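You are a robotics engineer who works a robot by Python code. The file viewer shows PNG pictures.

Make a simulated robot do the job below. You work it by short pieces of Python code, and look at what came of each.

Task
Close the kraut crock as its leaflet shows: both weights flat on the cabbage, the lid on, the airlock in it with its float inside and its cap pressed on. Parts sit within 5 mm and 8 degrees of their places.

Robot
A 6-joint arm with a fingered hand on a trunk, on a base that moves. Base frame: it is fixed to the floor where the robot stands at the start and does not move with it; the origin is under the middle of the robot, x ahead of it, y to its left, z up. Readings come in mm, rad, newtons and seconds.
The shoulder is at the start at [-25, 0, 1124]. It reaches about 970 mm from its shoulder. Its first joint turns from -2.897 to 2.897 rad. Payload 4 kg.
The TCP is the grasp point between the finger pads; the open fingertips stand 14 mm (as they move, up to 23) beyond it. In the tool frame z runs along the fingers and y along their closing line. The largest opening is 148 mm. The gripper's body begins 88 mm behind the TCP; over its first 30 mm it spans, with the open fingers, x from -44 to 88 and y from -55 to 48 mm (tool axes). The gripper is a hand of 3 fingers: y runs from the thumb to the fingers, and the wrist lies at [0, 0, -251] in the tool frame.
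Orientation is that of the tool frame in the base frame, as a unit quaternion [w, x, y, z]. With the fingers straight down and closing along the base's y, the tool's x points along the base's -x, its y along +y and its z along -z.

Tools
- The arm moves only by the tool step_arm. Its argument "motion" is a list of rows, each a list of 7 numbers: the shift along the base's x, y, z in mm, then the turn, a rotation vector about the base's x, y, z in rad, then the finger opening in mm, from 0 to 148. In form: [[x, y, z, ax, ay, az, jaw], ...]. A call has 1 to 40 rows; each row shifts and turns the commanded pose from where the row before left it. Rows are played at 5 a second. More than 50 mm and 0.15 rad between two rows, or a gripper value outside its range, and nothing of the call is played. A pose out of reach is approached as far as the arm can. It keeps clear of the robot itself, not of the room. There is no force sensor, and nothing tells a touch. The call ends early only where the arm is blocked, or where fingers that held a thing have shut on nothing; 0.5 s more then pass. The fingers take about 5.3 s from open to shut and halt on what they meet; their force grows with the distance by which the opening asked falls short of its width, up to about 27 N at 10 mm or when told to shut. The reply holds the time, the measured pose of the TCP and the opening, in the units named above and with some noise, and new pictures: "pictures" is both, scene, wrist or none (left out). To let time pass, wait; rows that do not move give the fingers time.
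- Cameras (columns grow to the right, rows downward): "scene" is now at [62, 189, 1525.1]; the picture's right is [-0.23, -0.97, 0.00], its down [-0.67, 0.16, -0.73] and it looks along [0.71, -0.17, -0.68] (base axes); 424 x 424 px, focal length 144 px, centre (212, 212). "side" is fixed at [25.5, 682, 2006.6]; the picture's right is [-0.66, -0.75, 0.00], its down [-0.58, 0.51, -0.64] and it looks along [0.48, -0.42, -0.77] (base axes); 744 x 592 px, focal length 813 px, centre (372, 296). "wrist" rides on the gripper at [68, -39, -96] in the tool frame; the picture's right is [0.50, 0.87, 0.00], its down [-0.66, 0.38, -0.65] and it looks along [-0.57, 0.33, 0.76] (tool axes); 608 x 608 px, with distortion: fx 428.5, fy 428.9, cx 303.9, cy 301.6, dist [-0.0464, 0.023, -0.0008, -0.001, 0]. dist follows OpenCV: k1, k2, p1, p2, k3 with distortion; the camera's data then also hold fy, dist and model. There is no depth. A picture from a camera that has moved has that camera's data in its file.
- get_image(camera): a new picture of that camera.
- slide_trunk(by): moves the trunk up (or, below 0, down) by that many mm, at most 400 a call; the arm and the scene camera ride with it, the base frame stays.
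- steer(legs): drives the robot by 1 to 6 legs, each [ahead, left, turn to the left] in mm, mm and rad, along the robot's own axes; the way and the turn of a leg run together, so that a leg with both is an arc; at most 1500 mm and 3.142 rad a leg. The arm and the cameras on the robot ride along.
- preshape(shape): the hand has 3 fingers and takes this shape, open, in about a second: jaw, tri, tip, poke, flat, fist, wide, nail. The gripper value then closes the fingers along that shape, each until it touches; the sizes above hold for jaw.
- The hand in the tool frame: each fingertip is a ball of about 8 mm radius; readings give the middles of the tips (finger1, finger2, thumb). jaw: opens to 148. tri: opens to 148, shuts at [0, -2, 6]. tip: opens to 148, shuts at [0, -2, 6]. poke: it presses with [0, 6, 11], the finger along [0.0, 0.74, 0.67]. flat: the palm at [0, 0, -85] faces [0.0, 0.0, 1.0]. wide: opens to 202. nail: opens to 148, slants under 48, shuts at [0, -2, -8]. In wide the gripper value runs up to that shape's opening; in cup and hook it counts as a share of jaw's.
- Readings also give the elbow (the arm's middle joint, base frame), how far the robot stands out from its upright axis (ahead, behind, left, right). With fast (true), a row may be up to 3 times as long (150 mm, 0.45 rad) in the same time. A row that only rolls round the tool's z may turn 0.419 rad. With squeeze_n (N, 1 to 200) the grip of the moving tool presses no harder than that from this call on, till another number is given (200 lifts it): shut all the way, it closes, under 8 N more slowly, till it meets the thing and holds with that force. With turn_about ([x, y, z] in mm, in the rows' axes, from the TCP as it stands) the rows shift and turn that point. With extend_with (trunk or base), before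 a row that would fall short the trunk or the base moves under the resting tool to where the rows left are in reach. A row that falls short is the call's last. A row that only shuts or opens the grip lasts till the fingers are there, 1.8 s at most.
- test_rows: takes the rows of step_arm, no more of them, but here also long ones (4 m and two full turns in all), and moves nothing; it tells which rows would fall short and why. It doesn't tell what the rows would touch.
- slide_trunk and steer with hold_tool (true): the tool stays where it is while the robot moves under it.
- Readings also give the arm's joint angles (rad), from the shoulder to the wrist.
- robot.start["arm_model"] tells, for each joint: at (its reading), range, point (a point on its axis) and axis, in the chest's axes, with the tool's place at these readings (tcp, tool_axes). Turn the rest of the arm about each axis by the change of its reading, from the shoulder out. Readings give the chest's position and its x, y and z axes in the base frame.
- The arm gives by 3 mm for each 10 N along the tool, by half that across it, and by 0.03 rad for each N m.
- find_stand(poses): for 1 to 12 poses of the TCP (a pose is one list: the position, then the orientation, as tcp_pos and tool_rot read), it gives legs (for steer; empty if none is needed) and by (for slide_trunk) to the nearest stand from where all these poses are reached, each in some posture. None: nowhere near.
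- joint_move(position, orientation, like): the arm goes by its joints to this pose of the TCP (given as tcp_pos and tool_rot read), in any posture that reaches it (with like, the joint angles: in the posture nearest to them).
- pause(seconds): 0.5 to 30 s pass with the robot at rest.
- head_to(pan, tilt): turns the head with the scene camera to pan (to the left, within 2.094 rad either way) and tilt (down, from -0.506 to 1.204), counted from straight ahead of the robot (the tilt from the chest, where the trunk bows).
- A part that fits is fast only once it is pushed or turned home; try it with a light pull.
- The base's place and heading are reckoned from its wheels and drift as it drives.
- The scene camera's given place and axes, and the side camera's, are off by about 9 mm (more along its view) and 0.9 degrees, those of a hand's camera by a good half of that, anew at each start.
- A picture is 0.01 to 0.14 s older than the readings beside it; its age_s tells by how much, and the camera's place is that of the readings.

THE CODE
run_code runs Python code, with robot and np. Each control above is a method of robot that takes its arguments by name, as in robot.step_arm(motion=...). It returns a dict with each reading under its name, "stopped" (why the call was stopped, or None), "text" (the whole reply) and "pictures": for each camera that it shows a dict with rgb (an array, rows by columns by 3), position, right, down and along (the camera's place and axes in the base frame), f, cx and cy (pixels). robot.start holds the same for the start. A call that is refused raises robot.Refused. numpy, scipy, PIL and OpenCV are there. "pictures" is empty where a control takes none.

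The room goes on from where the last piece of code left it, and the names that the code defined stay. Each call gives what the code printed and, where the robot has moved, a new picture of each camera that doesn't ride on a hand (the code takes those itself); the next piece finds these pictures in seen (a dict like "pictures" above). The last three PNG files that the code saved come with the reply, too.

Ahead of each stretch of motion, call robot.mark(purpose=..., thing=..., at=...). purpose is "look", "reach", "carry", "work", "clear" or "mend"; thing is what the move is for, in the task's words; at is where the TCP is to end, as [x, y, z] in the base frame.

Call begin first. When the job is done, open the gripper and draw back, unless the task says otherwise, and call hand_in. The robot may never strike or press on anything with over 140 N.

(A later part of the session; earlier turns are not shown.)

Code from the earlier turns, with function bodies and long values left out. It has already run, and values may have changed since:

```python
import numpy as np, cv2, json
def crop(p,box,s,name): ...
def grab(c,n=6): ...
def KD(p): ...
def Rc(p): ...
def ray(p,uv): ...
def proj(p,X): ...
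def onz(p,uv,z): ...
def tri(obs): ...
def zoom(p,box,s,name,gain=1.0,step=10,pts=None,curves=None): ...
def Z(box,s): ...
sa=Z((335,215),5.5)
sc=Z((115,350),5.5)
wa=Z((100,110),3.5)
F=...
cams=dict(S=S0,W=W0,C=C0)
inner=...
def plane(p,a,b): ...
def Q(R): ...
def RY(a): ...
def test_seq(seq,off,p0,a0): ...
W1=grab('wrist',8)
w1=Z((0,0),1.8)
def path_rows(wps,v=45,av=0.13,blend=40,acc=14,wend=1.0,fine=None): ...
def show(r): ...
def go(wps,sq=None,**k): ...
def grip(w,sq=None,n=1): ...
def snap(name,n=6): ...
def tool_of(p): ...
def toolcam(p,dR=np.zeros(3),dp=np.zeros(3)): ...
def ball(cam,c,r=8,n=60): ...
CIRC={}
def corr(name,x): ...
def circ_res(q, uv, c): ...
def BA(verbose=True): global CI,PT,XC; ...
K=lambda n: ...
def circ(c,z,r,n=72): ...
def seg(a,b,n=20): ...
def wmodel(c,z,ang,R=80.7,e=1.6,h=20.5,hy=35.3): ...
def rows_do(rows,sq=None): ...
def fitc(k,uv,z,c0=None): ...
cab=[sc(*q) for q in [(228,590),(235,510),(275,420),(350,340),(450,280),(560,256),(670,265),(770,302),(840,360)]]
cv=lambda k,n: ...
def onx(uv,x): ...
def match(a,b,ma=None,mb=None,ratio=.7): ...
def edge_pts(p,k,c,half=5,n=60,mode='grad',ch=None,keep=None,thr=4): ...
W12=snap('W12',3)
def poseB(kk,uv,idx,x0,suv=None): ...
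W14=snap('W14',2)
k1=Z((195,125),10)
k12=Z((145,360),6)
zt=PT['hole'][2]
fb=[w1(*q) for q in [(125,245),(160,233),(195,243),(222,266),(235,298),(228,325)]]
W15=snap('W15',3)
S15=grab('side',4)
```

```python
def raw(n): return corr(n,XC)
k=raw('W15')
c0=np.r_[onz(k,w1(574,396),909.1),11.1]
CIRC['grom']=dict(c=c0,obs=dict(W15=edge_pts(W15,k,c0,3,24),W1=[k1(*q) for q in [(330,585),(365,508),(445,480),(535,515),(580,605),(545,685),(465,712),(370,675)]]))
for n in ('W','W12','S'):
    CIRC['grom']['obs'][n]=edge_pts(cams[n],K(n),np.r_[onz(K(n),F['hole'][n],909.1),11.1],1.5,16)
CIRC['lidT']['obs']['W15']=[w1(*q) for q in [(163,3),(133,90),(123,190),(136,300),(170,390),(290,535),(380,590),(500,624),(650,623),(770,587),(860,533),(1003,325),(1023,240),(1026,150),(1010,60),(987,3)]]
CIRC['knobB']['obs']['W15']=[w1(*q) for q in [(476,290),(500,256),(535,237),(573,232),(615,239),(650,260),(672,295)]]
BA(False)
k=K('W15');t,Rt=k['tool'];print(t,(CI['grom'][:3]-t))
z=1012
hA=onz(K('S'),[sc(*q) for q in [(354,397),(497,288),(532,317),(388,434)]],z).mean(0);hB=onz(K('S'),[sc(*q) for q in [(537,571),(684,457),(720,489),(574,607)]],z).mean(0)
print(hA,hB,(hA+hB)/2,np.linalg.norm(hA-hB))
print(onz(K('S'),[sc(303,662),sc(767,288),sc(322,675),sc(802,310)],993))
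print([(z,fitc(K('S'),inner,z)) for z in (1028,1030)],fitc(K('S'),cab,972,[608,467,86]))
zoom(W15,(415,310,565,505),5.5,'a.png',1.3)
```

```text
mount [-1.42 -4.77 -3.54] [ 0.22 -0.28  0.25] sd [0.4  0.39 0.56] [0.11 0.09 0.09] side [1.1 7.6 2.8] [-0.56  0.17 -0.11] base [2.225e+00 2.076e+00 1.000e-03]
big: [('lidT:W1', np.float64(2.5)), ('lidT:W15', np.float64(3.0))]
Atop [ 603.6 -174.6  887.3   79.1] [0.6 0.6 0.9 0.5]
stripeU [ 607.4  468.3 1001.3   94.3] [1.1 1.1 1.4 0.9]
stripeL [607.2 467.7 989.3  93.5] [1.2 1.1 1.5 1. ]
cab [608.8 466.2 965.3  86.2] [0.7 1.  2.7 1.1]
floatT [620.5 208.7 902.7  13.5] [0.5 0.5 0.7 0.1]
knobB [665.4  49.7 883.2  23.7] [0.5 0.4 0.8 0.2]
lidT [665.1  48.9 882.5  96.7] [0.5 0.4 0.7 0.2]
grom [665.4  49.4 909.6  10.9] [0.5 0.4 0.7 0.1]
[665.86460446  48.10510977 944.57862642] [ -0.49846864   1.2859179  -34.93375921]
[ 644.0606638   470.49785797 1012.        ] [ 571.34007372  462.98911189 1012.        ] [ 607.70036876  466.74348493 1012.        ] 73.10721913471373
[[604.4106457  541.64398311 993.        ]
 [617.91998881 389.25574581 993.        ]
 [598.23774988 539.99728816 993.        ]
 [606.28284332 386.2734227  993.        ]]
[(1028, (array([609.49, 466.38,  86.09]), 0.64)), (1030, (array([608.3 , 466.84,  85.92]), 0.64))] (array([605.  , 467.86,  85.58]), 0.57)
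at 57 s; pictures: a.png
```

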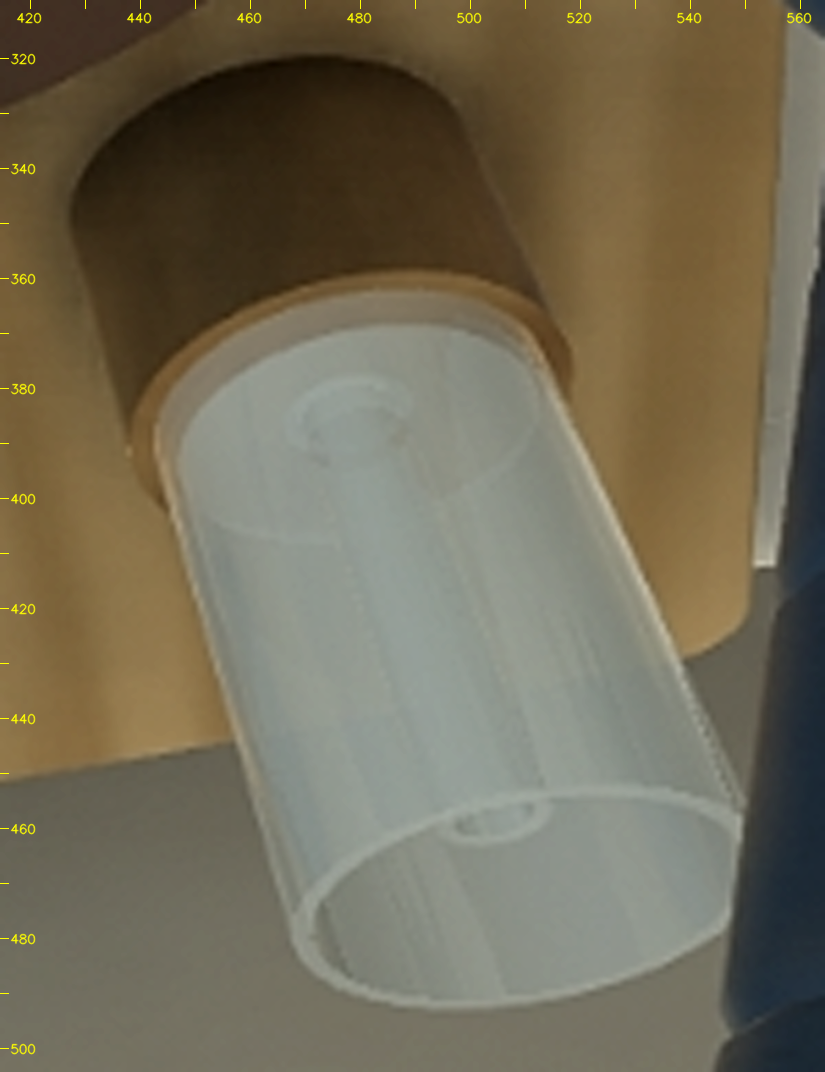

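```python
robot.mark(purpose='reach',thing='lid',at=[665.5,50,900])
r=go([(665.6,50.4,900,-135,68)],v=16,acc=7)
W16a=snap('W16a',1)
r=grip(0,sq=24)
W16=snap('W16',2)
zoom(W16,(0,0,608,608),1.8,'a.png',1.6,step=20)
```

```text
t 58.3 tcp [665.7, 50.0, 901.6] cmd [665.6  50.4 900. ] -135.0 rot err [0.21 0.09 0.28] w 66.5 tips [[35.8, 20.8, 6.8], [-36.4, 20.5, 6.3], [-0.3, -41.2, 6.0]] stopped None
W16a tcp from cam [663.8  49.3 899.4]
t 60.5 tcp [665.6, 50.3, 901.1] cmd [665.6  50.4 900. ] -135.0 rot err [0.21 0.09 0.28] w 41.2 tips [[24.1, 14.0, 5.7], [-23.1, 14.0, 5.0], [-0.4, -28.1, 5.1]] stopped None
W16 tcp from cam [663.7  49.5 898.9]
at 61 s; pictures: scene, side, a.png
```

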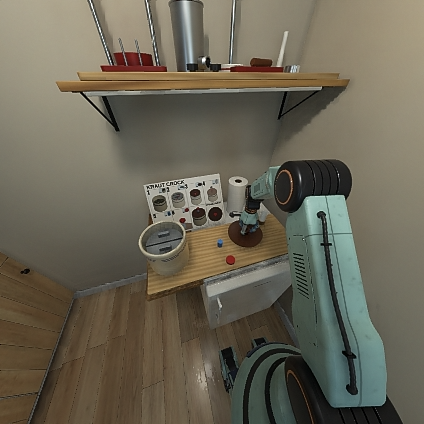

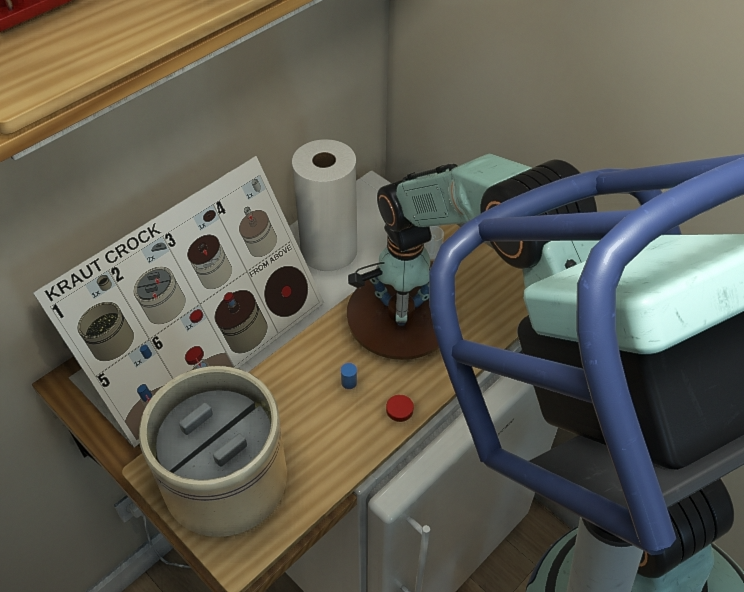

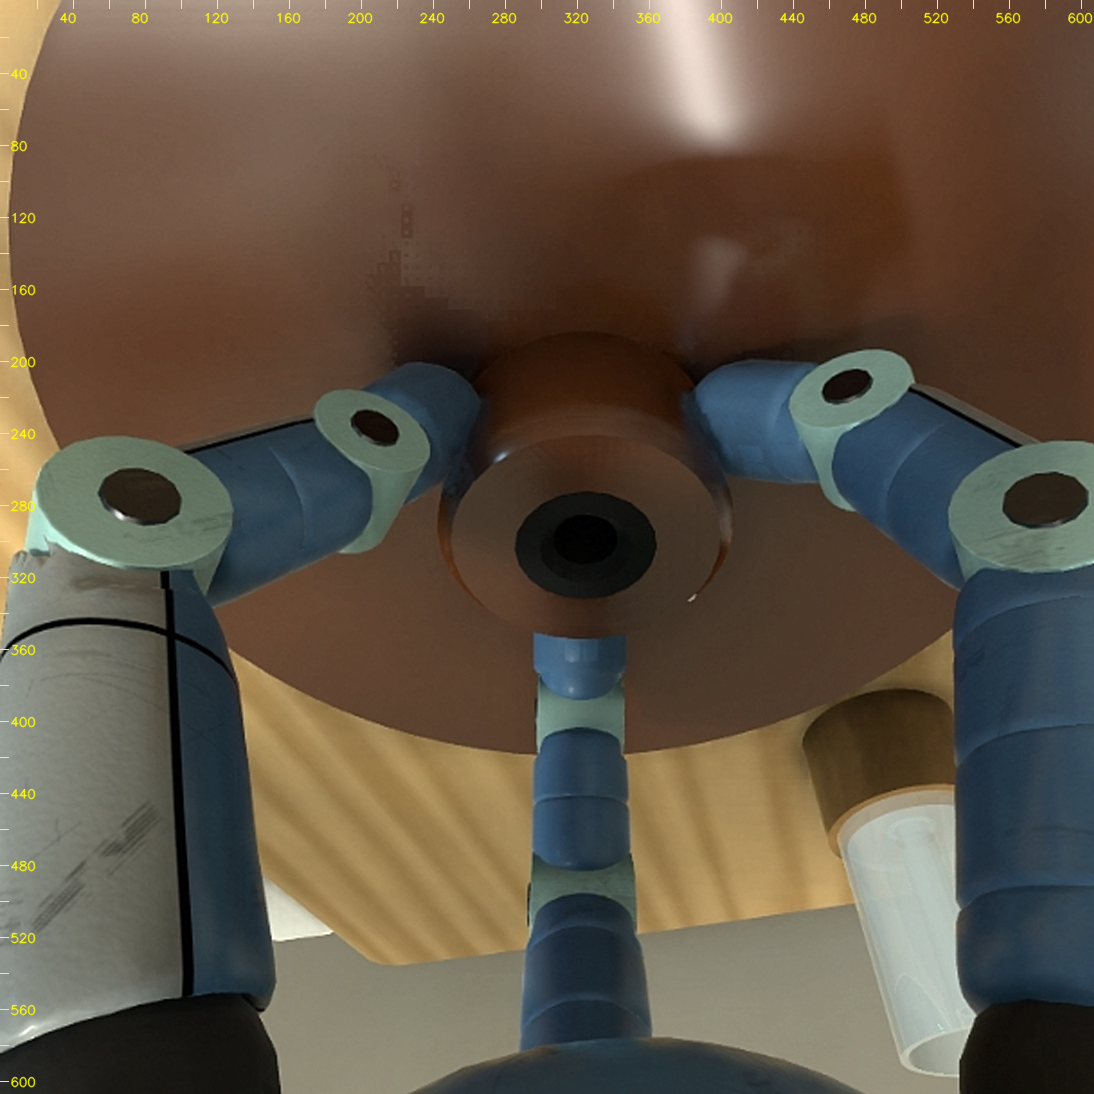

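```python
robot.mark(purpose='carry',thing='lid',at=[608.5,467.5,1055])
r=go([(665,52,1000,-135,0),(640,230,1098,-135,0),(609,468.2,1098,-135,0),(609,468.2,1074,-135,0)],v=34,acc=5,blend=70)
W17=snap('W17',2);S17=grab('side',4);C17=grab('scene',4)
zoom(W17,(0,0,608,608),1.8,'a.png',1.6,step=20);zoom(S17,(115,330,305,530),5.5,'c.png',1.5)
```

```text
t 65.6 tcp [609.7, 470.1, 1071.9] cmd [ 609.   468.2 1074. ] -135.0 rot err [0.21 0.09 0.28] w 40.8 tips [[24.1, 14.0, 5.7], [-23.1, 14.0, 5.0], [-0.4, -28.1, 5.1]] stopped None
W17 tcp from cam [ 608.9  468.1 1072.3]
at 66 s; pictures: scene, side, a.png, c.png
```

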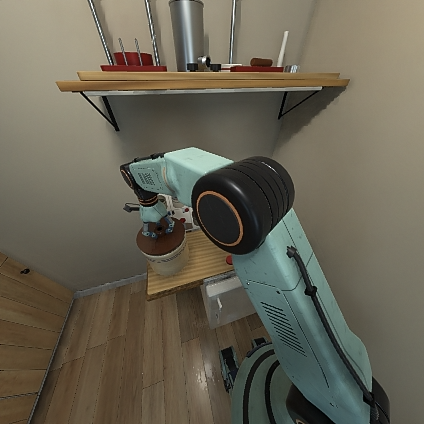

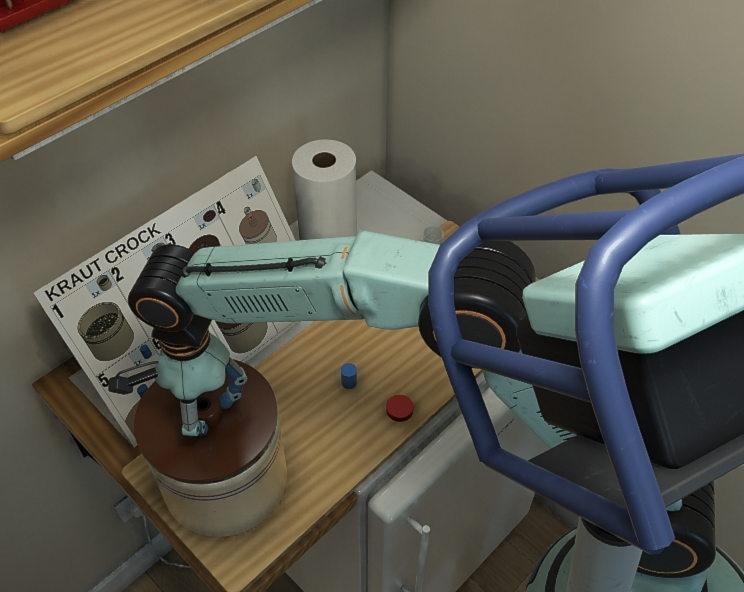

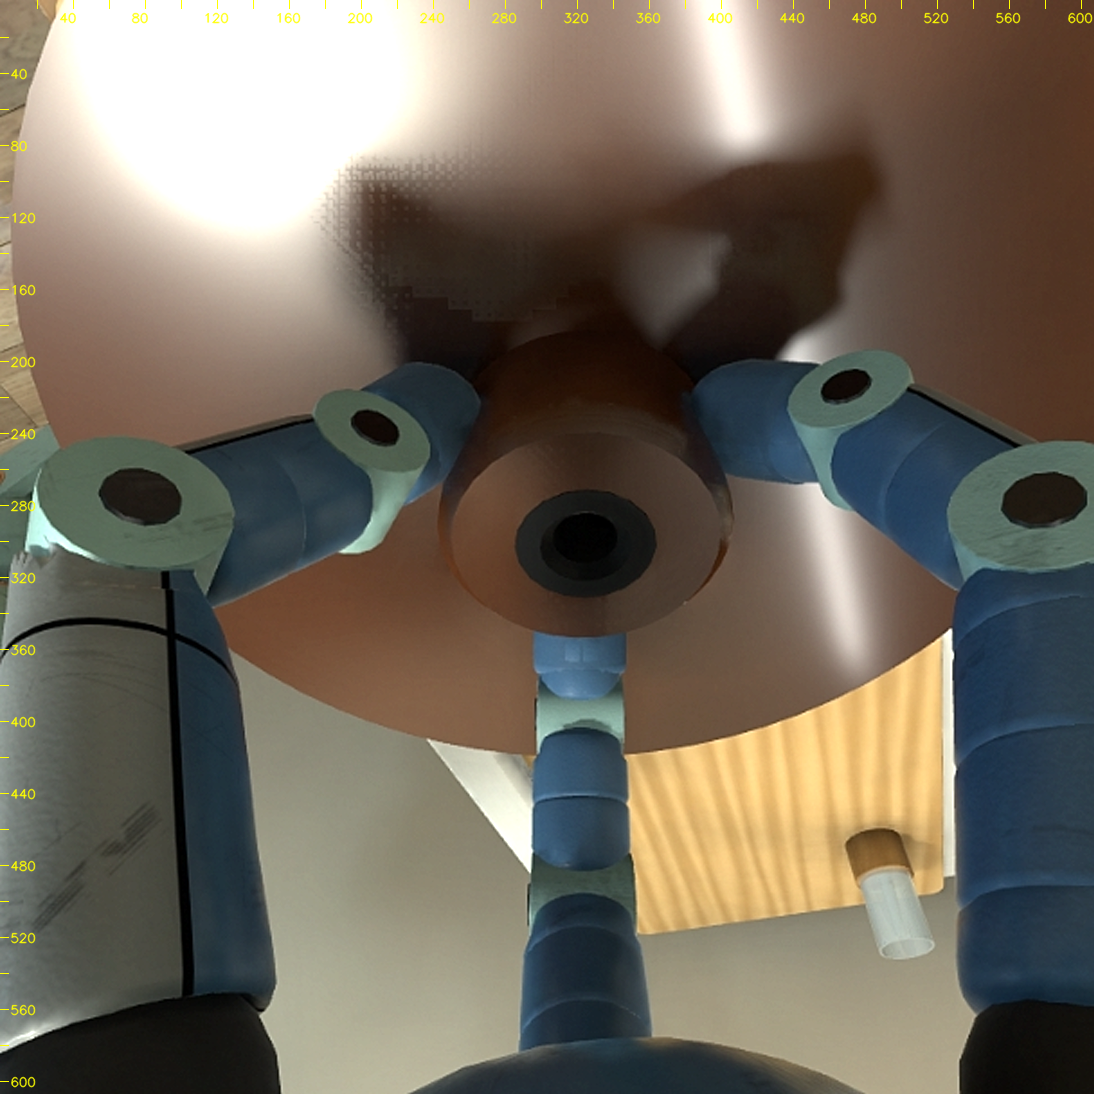

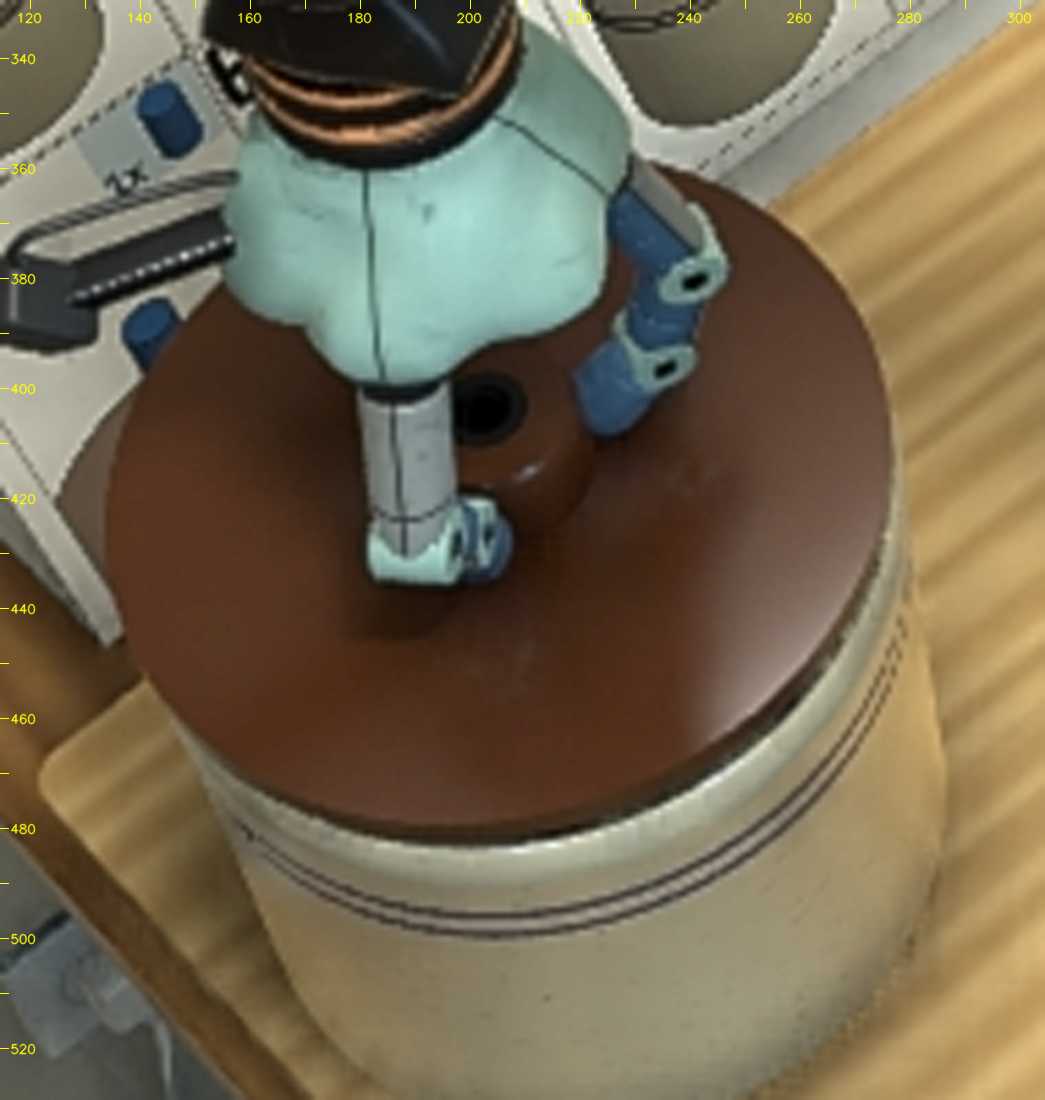

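```python
s17=Z((115,330),5.5)
lid17=[s17(*q) for q in [(215,295),(150,375),(110,470),(105,545),(135,650),(210,745),(320,810),(450,835),(580,820),(700,770),(810,675),(875,560),(893,450),(870,340),(800,245),(700,177)]]
k=raw('W17');c0=np.r_[onz(k,w1(586,543),1081.5),10.9]
g17=edge_pts(W17,k,c0,4,24)
for z in (1080,1081,1082,1083): print(z,fitc(k,g17,z),onz(K('S'),s17(484,408),z).round(1),fitc(K('S'),lid17,z-27))
outer=[sc(*q) for q in [(560,88),(400,120),(270,200),(175,315),(136,440),(145,550),(700,103),(800,160),(875,260),(905,380)]]
for z in (1026,1028,1030): print('outer',z,fitc(K('S'),outer,z,[608,467,96]))
```

```text
1080 (array([608.93, 467.19,  11.2 ]), 0.09) [ 609.9  468.6 1080. ] (array([606.92, 469.53,  96.62]), 0.91)
1081 (array([609.1 , 468.04,  11.08]), 0.09) [ 609.3  468.8 1081. ] (array([606.32, 469.76,  96.52]), 0.91)
1082 (array([609.27, 468.9 ,  10.95]), 0.09) [ 608.6  469.  1082. ] (array([605.71, 469.99,  96.42]), 0.91)
1083 (array([609.44, 469.75,  10.83]), 0.08) [ 608.   469.3 1083. ] (array([605.1 , 470.22,  96.32]), 0.9)
outer 1026 (array([611.38, 465.29,  96.29]), 0.87)
outer 1028 (array([610.19, 465.74,  96.09]), 0.87)
outer 1030 (array([609. , 466.2,  95.9]), 0.87)
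at 66 s; pictures: none, as the robot has not moved
```

```python
r=rows_do([[-.2,-1.6,-3,0,0,0,0],[0,-.4,-5,0,0,0,0],[0,0,-5,0,0,0,0],[0,0,-4,0,0,0,0],[0,0,-2,0,0,0,0]])
W18=snap('W18',2);S18=grab('side',4);C18=grab('scene',4)
k=raw('W18');c0=np.r_[onz(k,w1(586,543),k['tool'][0][2]+10),10.9];g=edge_pts(W18,k,c0,4,24)
for z in (1064,1066,1068): print(z,fitc(k,g,z))
zoom(W18,(0,0,608,608),1.8,'a.png',1.6,step=20);zoom(S18,(115,330,305,530),5.5,'c.png',1.5);zoom(C18,(120,195,205,285),10,'b.png',1.5)
```

```text
t 66.8 tcp [610.7, 466.7, 1062.1] cmd [ 608.8  466.2 1055. ] -135.0 rot err [ 0.41 -0.08  0.28] w 41.0 tips [[24.3, 13.8, 5.1], [-23.1, 14.0, 5.0], [-0.4, -28.1, 5.1]] stopped None
W18 tcp from cam [ 609.8  466.2 1061.5]
1064 (array([608.87, 460.04,  11.91]), 0.04)
1066 (array([609.2 , 461.75,  11.66]), 0.04)
1068 (array([609.54, 463.46,  11.42]), 0.04)
at 67 s; pictures: scene, side, a.png, c.png, b.png
```

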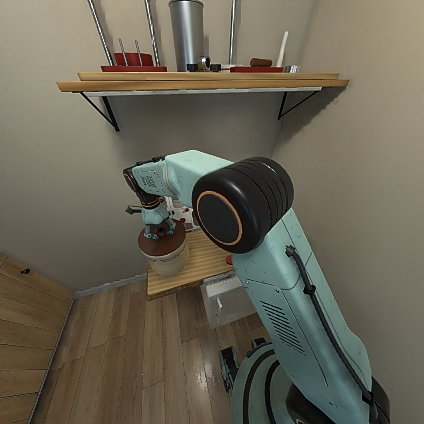

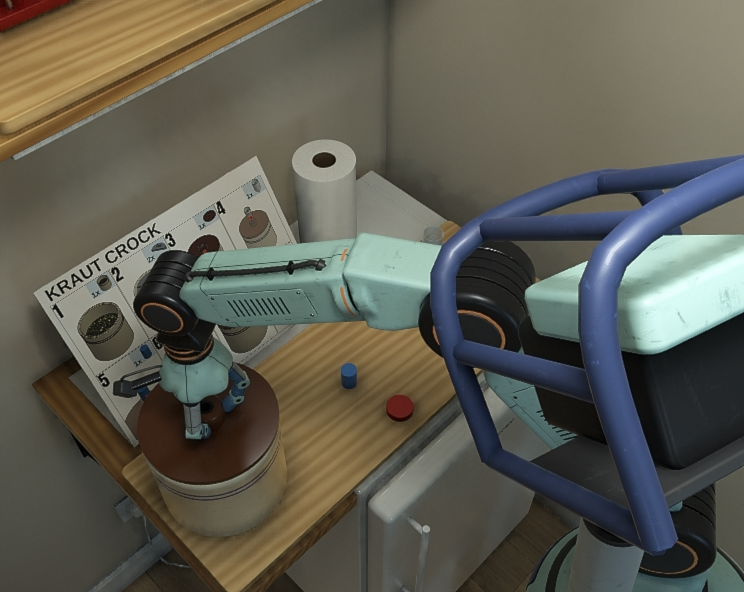

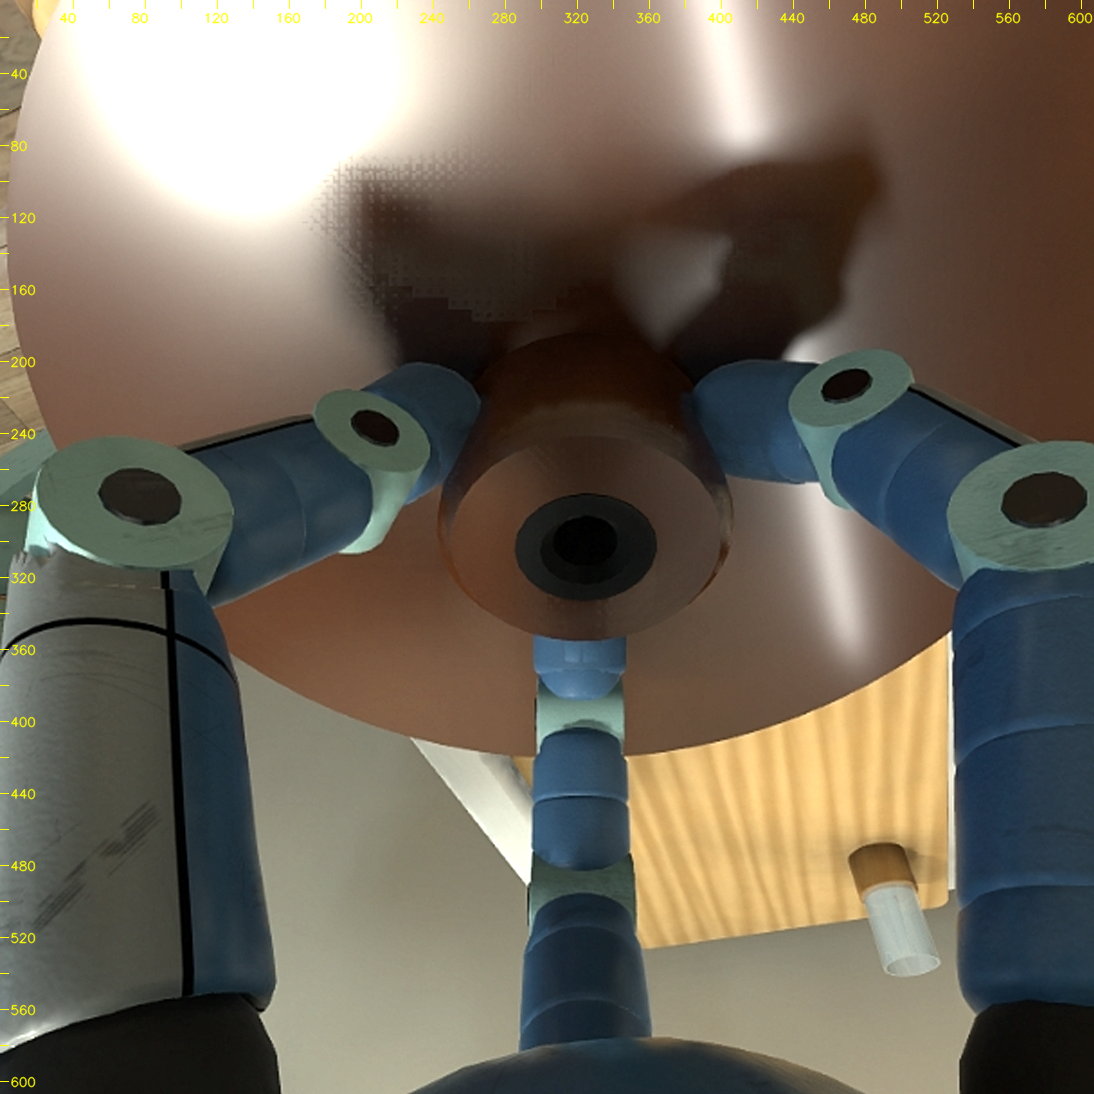

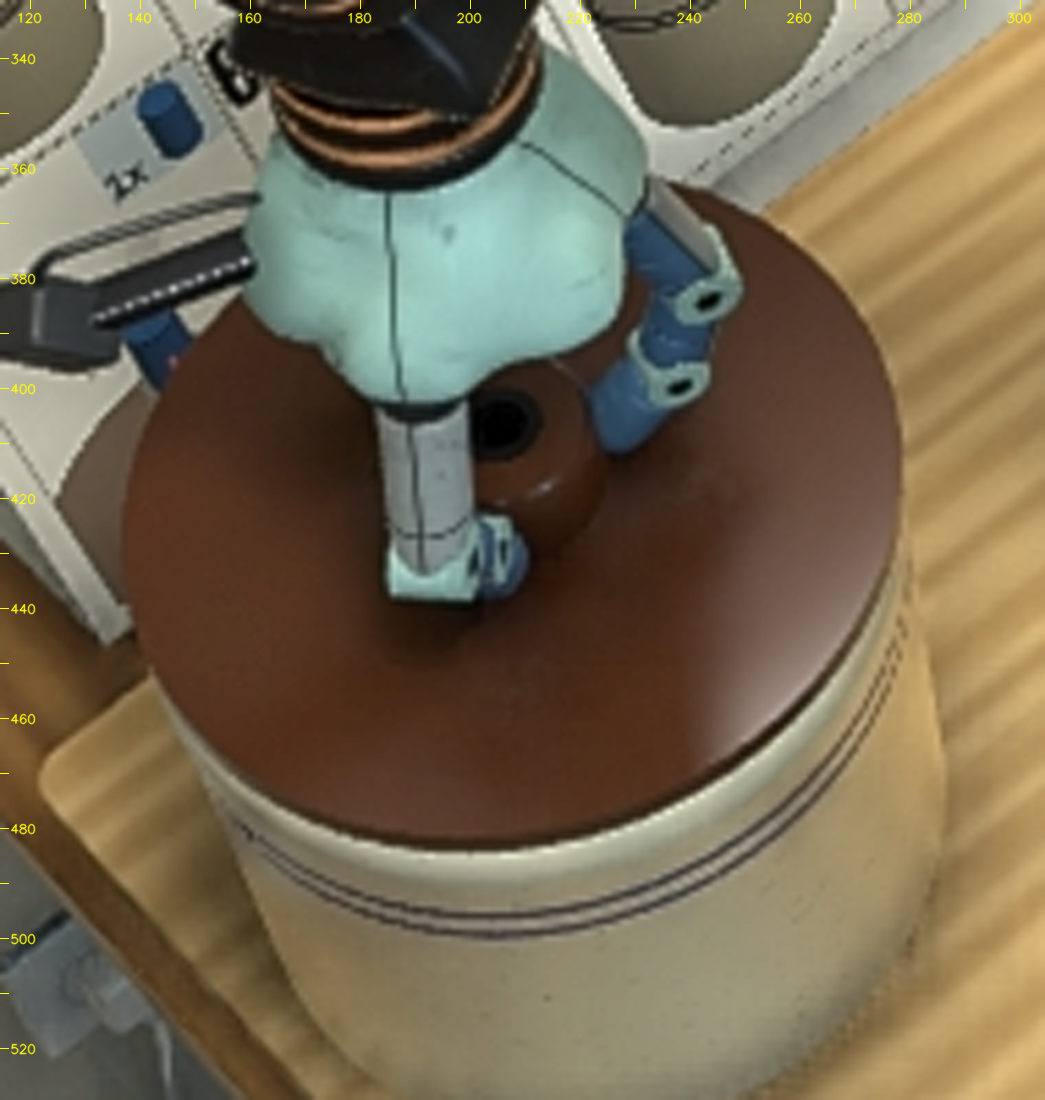

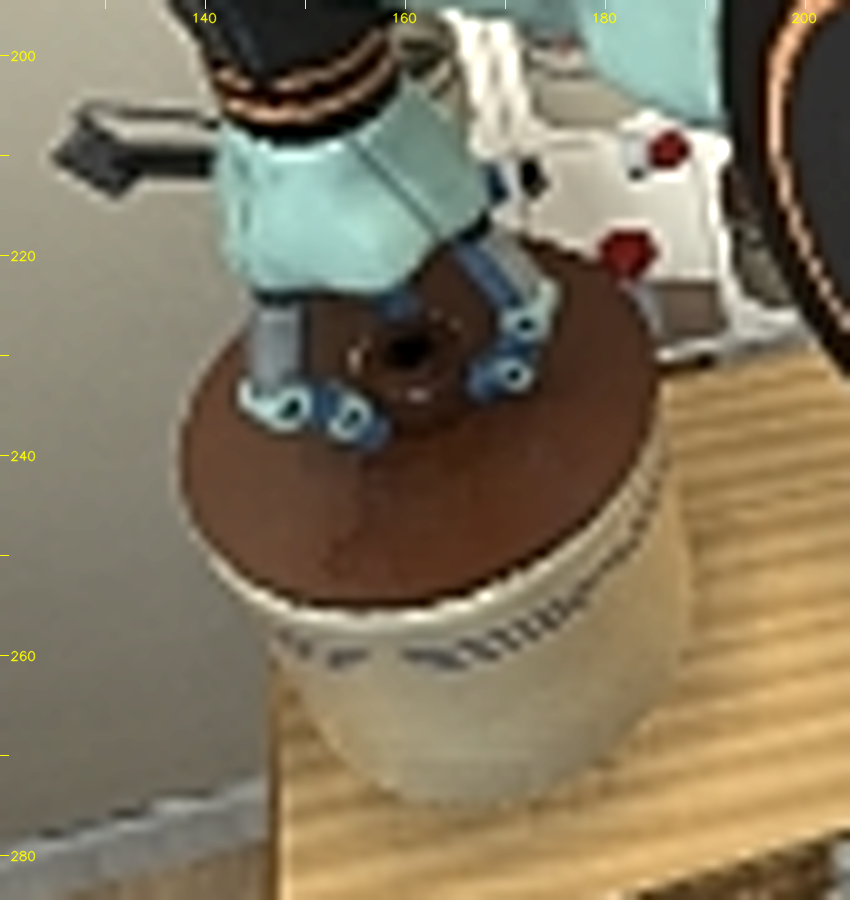

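```python
robot.mark(purpose='clear',thing='lid',at=[609,466,1115])
r=rows_do([[0,0,3,0,0,0,0],[0,0,3.5,0,0,0,0],[0,0,0,0,0,0,64]])
W19=snap('W19',3);S19=grab('side',4)
a15=Z((415,310),5.5)
CIRC['airT']=dict(c=[726,-82,946,18],obs=dict(W15=[a15(*q) for q in [(291,935),(305,893),(350,850),(420,817),(500,796),(600,786),(680,795),(730,820),(720,928),(660,965),(580,995),(470,1010),(380,1003),(315,975)]],
  W=[wa(*q) for q in [(233,840),(245,815),(285,806),(335,820),(359,852),(345,878),(305,887),(255,873)]],
  W12=[k12(*q) for q in [(90,963),(140,960),(195,970),(229,997),(205,1020),(150,1026),(95,1016)]],
  S=[sa(*q) for q in [(486,100),(500,72),(540,61),(583,73),(600,103),(585,131),(545,142),(503,130)]]))
CIRC['standT']=dict(c=[726,-82,894,21],obs=dict(W15=[a15(*q) for q in [(150,497),(131,450),(145,395),(205,335),(290,290),(400,270),(490,283),(550,320),(573,375)]],W12=[k12(*q) for q in [(103,765),(125,742),(180,732),(240,743),(277,775)]],W=[wa(*q) for q in [(266,725),(283,697),(325,687),(372,700),(395,735)]],S=[sa(*q) for q in [(468,207),(485,238),(530,252),(575,240),(594,210)]]))
CIRC['standB']=dict(c=[726,-82,866,21],obs=dict(W15=[a15(*q) for q in [(70,210),(95,150),(160,100),(240,66),(320,54),(400,67),(450,97)]],W=[wa(*q) for q in [(284,660),(303,637),(340,629),(380,640),(403,668)]],S=[sa(*q) for q in [(464,268),(483,300),(527,313),(570,301),(589,272)]]))
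BA(False)
k=K('W15');cx=CI['airT'][:2]
def zon(k,uv,xy):
    d=ray(k,uv);o=k['position'];s=(xy-o[:2])@d[:2]/(d[:2]@d[:2]);return (o+s*d).round(1)
print('tube top',zon(k,a15(495,815),cx),'floor',zon(k,a15(358,433),cx))
print('inner',fitc(k,[a15(*q) for q in [(309,930),(340,875),(420,828),(600,797),(690,810),(660,953),(560,990),(470,1000),(380,992),(325,965)]],CI['airT'][2]))
print('tube',fitc(k,[a15(*q) for q in [(441,825),(460,842),(500,843),(540,828),(551,806),(495,790)]],zon(k,a15(495,815),cx)[2]))
k=raw('W19');c0=np.r_[onz(k,w1(586,545),1072),10.9];g19=edge_pts(W19,k,c0,6,24)
for z in (1070,1071,1072): print(z,fitc(k,g19,z))
zoom(W19,(0,0,608,608),1.8,'a.png',1.6,step=20,pts=g19);zoom(S19,(115,330,305,530),5.5,'c.png',1.5)
zoom(W1,(200,485,245,530),16,'b.png',1.3,step=5)
```

```text
t 68.3 tcp [610.5, 466.3, 1061.4] cmd [ 608.8  466.2 1061.5] -135.0 rot err [0.17 0.19 0.39] w 63.4 tips [[34.8, 20.0, 5.7], [-33.5, 19.6, 6.3], [0.0, -40.2, 5.6]] stopped None
W19 tcp from cam [ 608.6  464.8 1061.2]
mount [-1.4  -4.83 -3.58] [ 0.2  -0.28  0.25] sd [0.39 0.37 0.56] [0.1  0.09 0.09] side [1.3 5.4 4. ] [-0.46  0.21 -0.08] base [2.164e+00 1.932e+00 1.000e-03]
big: [('lidT:W1', np.float64(2.5)), ('lidT:W15', np.float64(3.0))]
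Atop [ 603.7 -174.6  887.1   79.3] [0.6 0.6 0.9 0.5]
stripeU [ 607.3  468.1 1001.5   94.2] [1.1 1.  1.4 0.9]
stripeL [607.1 467.6 989.5  93.4] [1.1 1.  1.5 1. ]
cab [608.9 466.1 965.1  86.3] [0.7 0.9 2.6 1.1]
floatT [620.4 208.8 902.7  13.5] [0.5 0.5 0.7 0.1]
knobB [665.4  49.7 883.1  23.7] [0.5 0.4 0.8 0.2]
lidT [665.1  49.  882.5  96.8] [0.5 0.4 0.7 0.2]
grom [665.4  49.4 909.6  11. ] [0.4 0.4 0.7 0.1]
airT [724.7 -82.  947.2  19.3] [0.6 0.6 0.7 0.2]
standT [724.9 -81.3 895.6  21.8] [0.6 0.6 0.8 0.2]
standB [725.2 -81.9 865.1  22. ] [0.6 0.7 1.1 0.4]
tube top [725.2 -81.9 939. ] floor [725.4 -81.9 897.4]
inner (array([724.68, -81.85,  17.71]), 0.12)
tube (array([725.3 , -82.25,   4.75]), 0.09)
1070 (array([608.95, 465.46,  11.12]), 0.06)
1071 (array([609.11, 466.31,  10.99]), 0.06)
1072 (array([609.28, 467.16,  10.87]), 0.06)
at 68 s; pictures: scene, side, a.png, c.png, b.png
```

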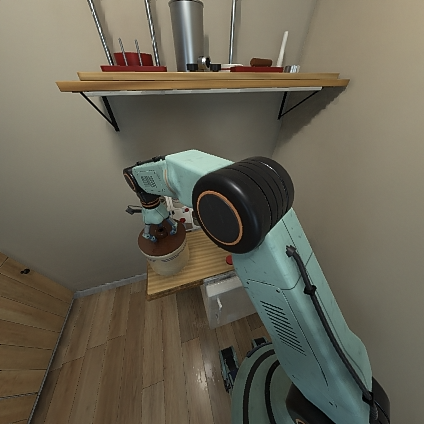

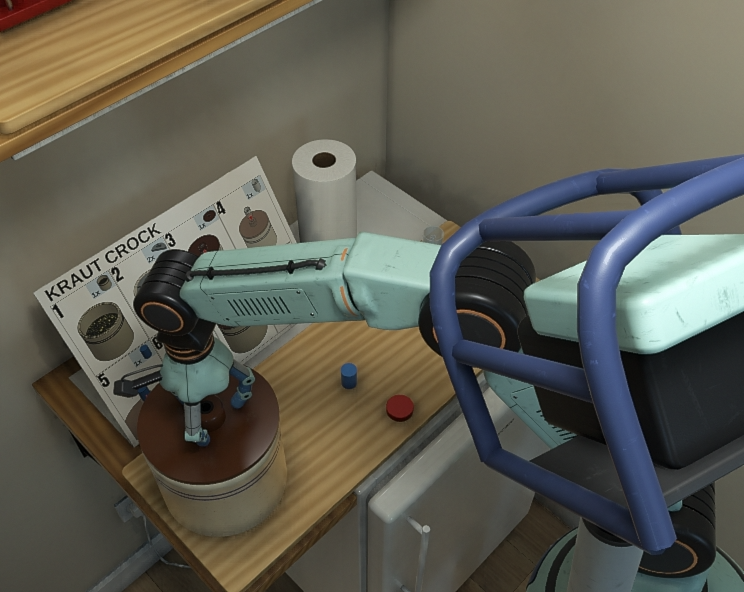

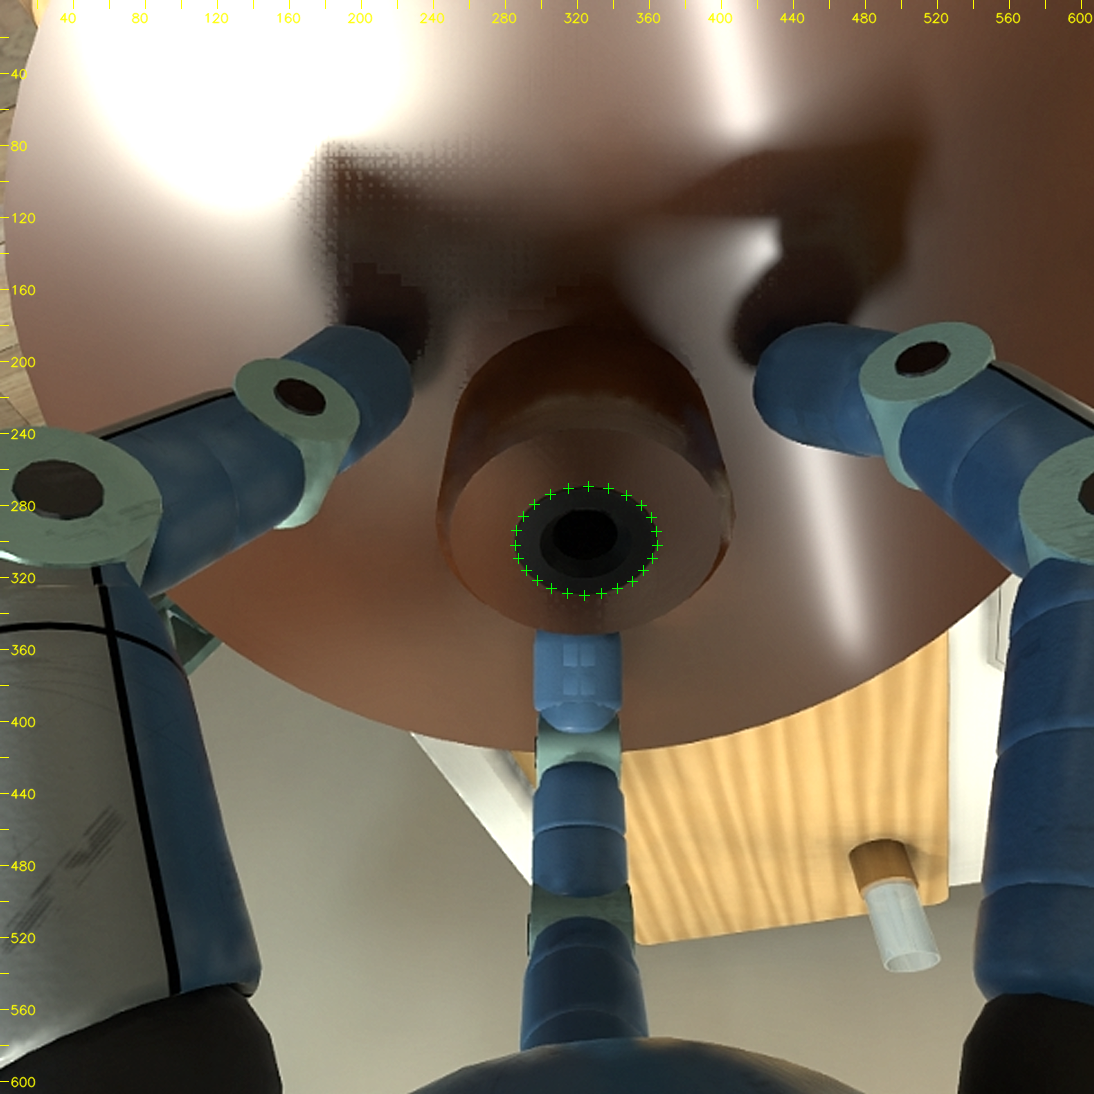

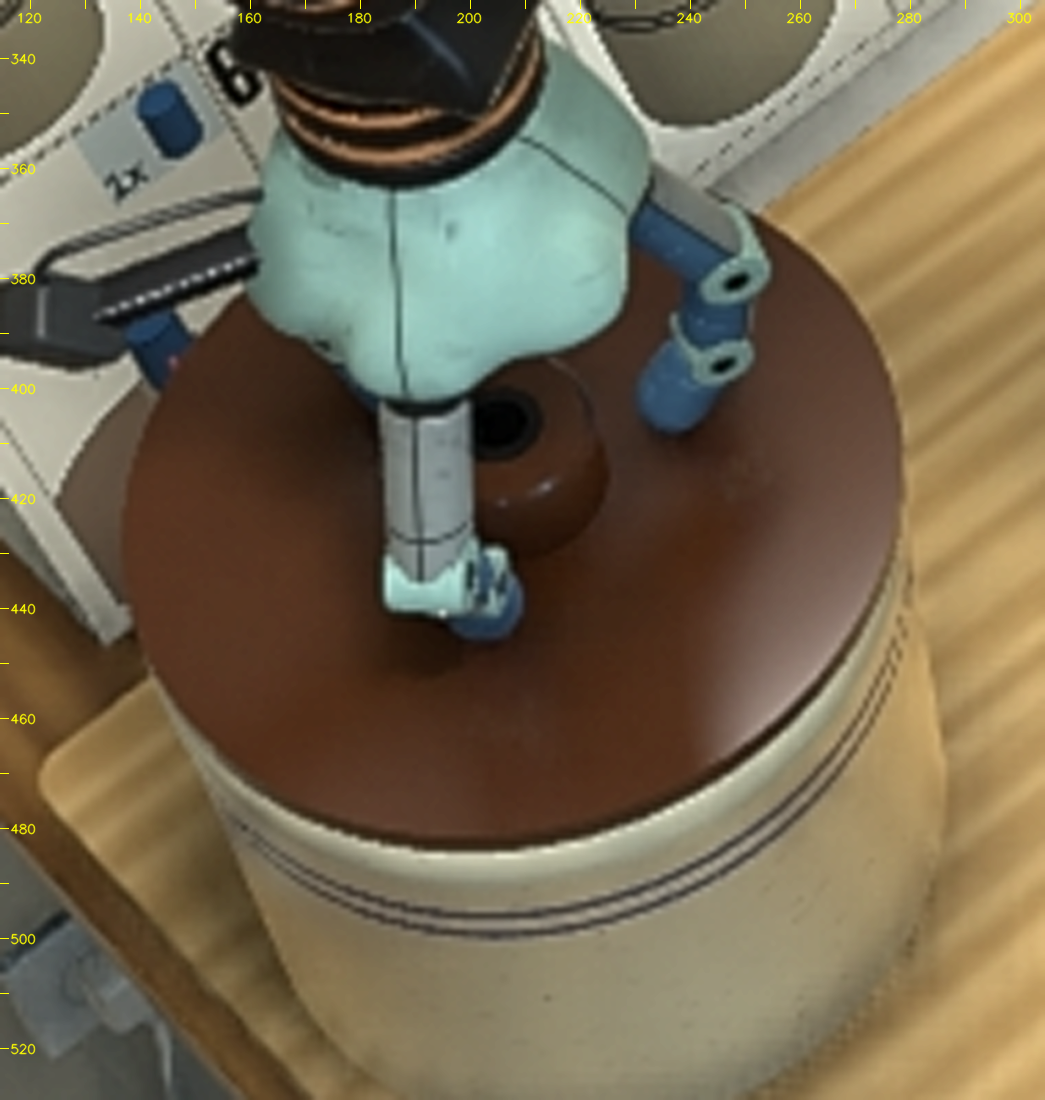

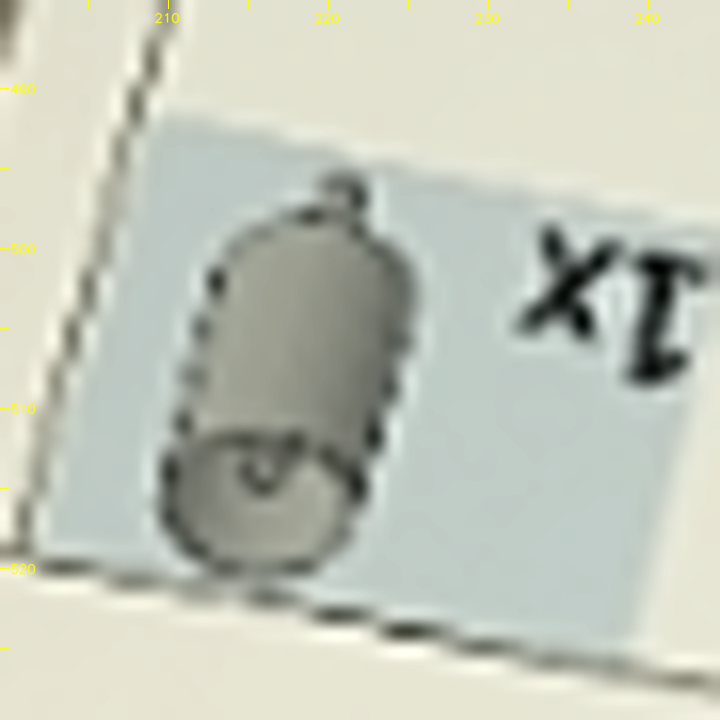

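```python
robot.mark(purpose='reach',thing='airlock',at=[725,-82,926])
r=go([(609,466,1118,-135,64),(725,-81.5,1045,-135,60),(725,-81.5,968,-135,60)],v=44,acc=11,blend=35)
W20=snap('W20',4);S20=grab('side',4);C20=grab('scene',4)
zoom(W20,(230,110,410,290),6,'a.png',1.4,curves=[proj(raw('W20'),circ(CI[n],CI[n][2],CI[n][3],40)) for n in ('airT','standT')]);zoom(S20,(115,330,305,530),5.5,'c.png',1.5)
```

```text
t 72.6 tcp [725.3, -81.8, 967.1] cmd [725.  -81.5 968. ] -135.0 rot err [0.17 0.19 0.39] w 59.8 tips [[33.6, 20.0, 6.6], [-32.7, 19.2, 6.2], [-0.3, -38.4, 5.6]] stopped None
W20 tcp from cam [725.2 -81.3 968.4]
at 73 s; pictures: scene, side, a.png, c.png
```

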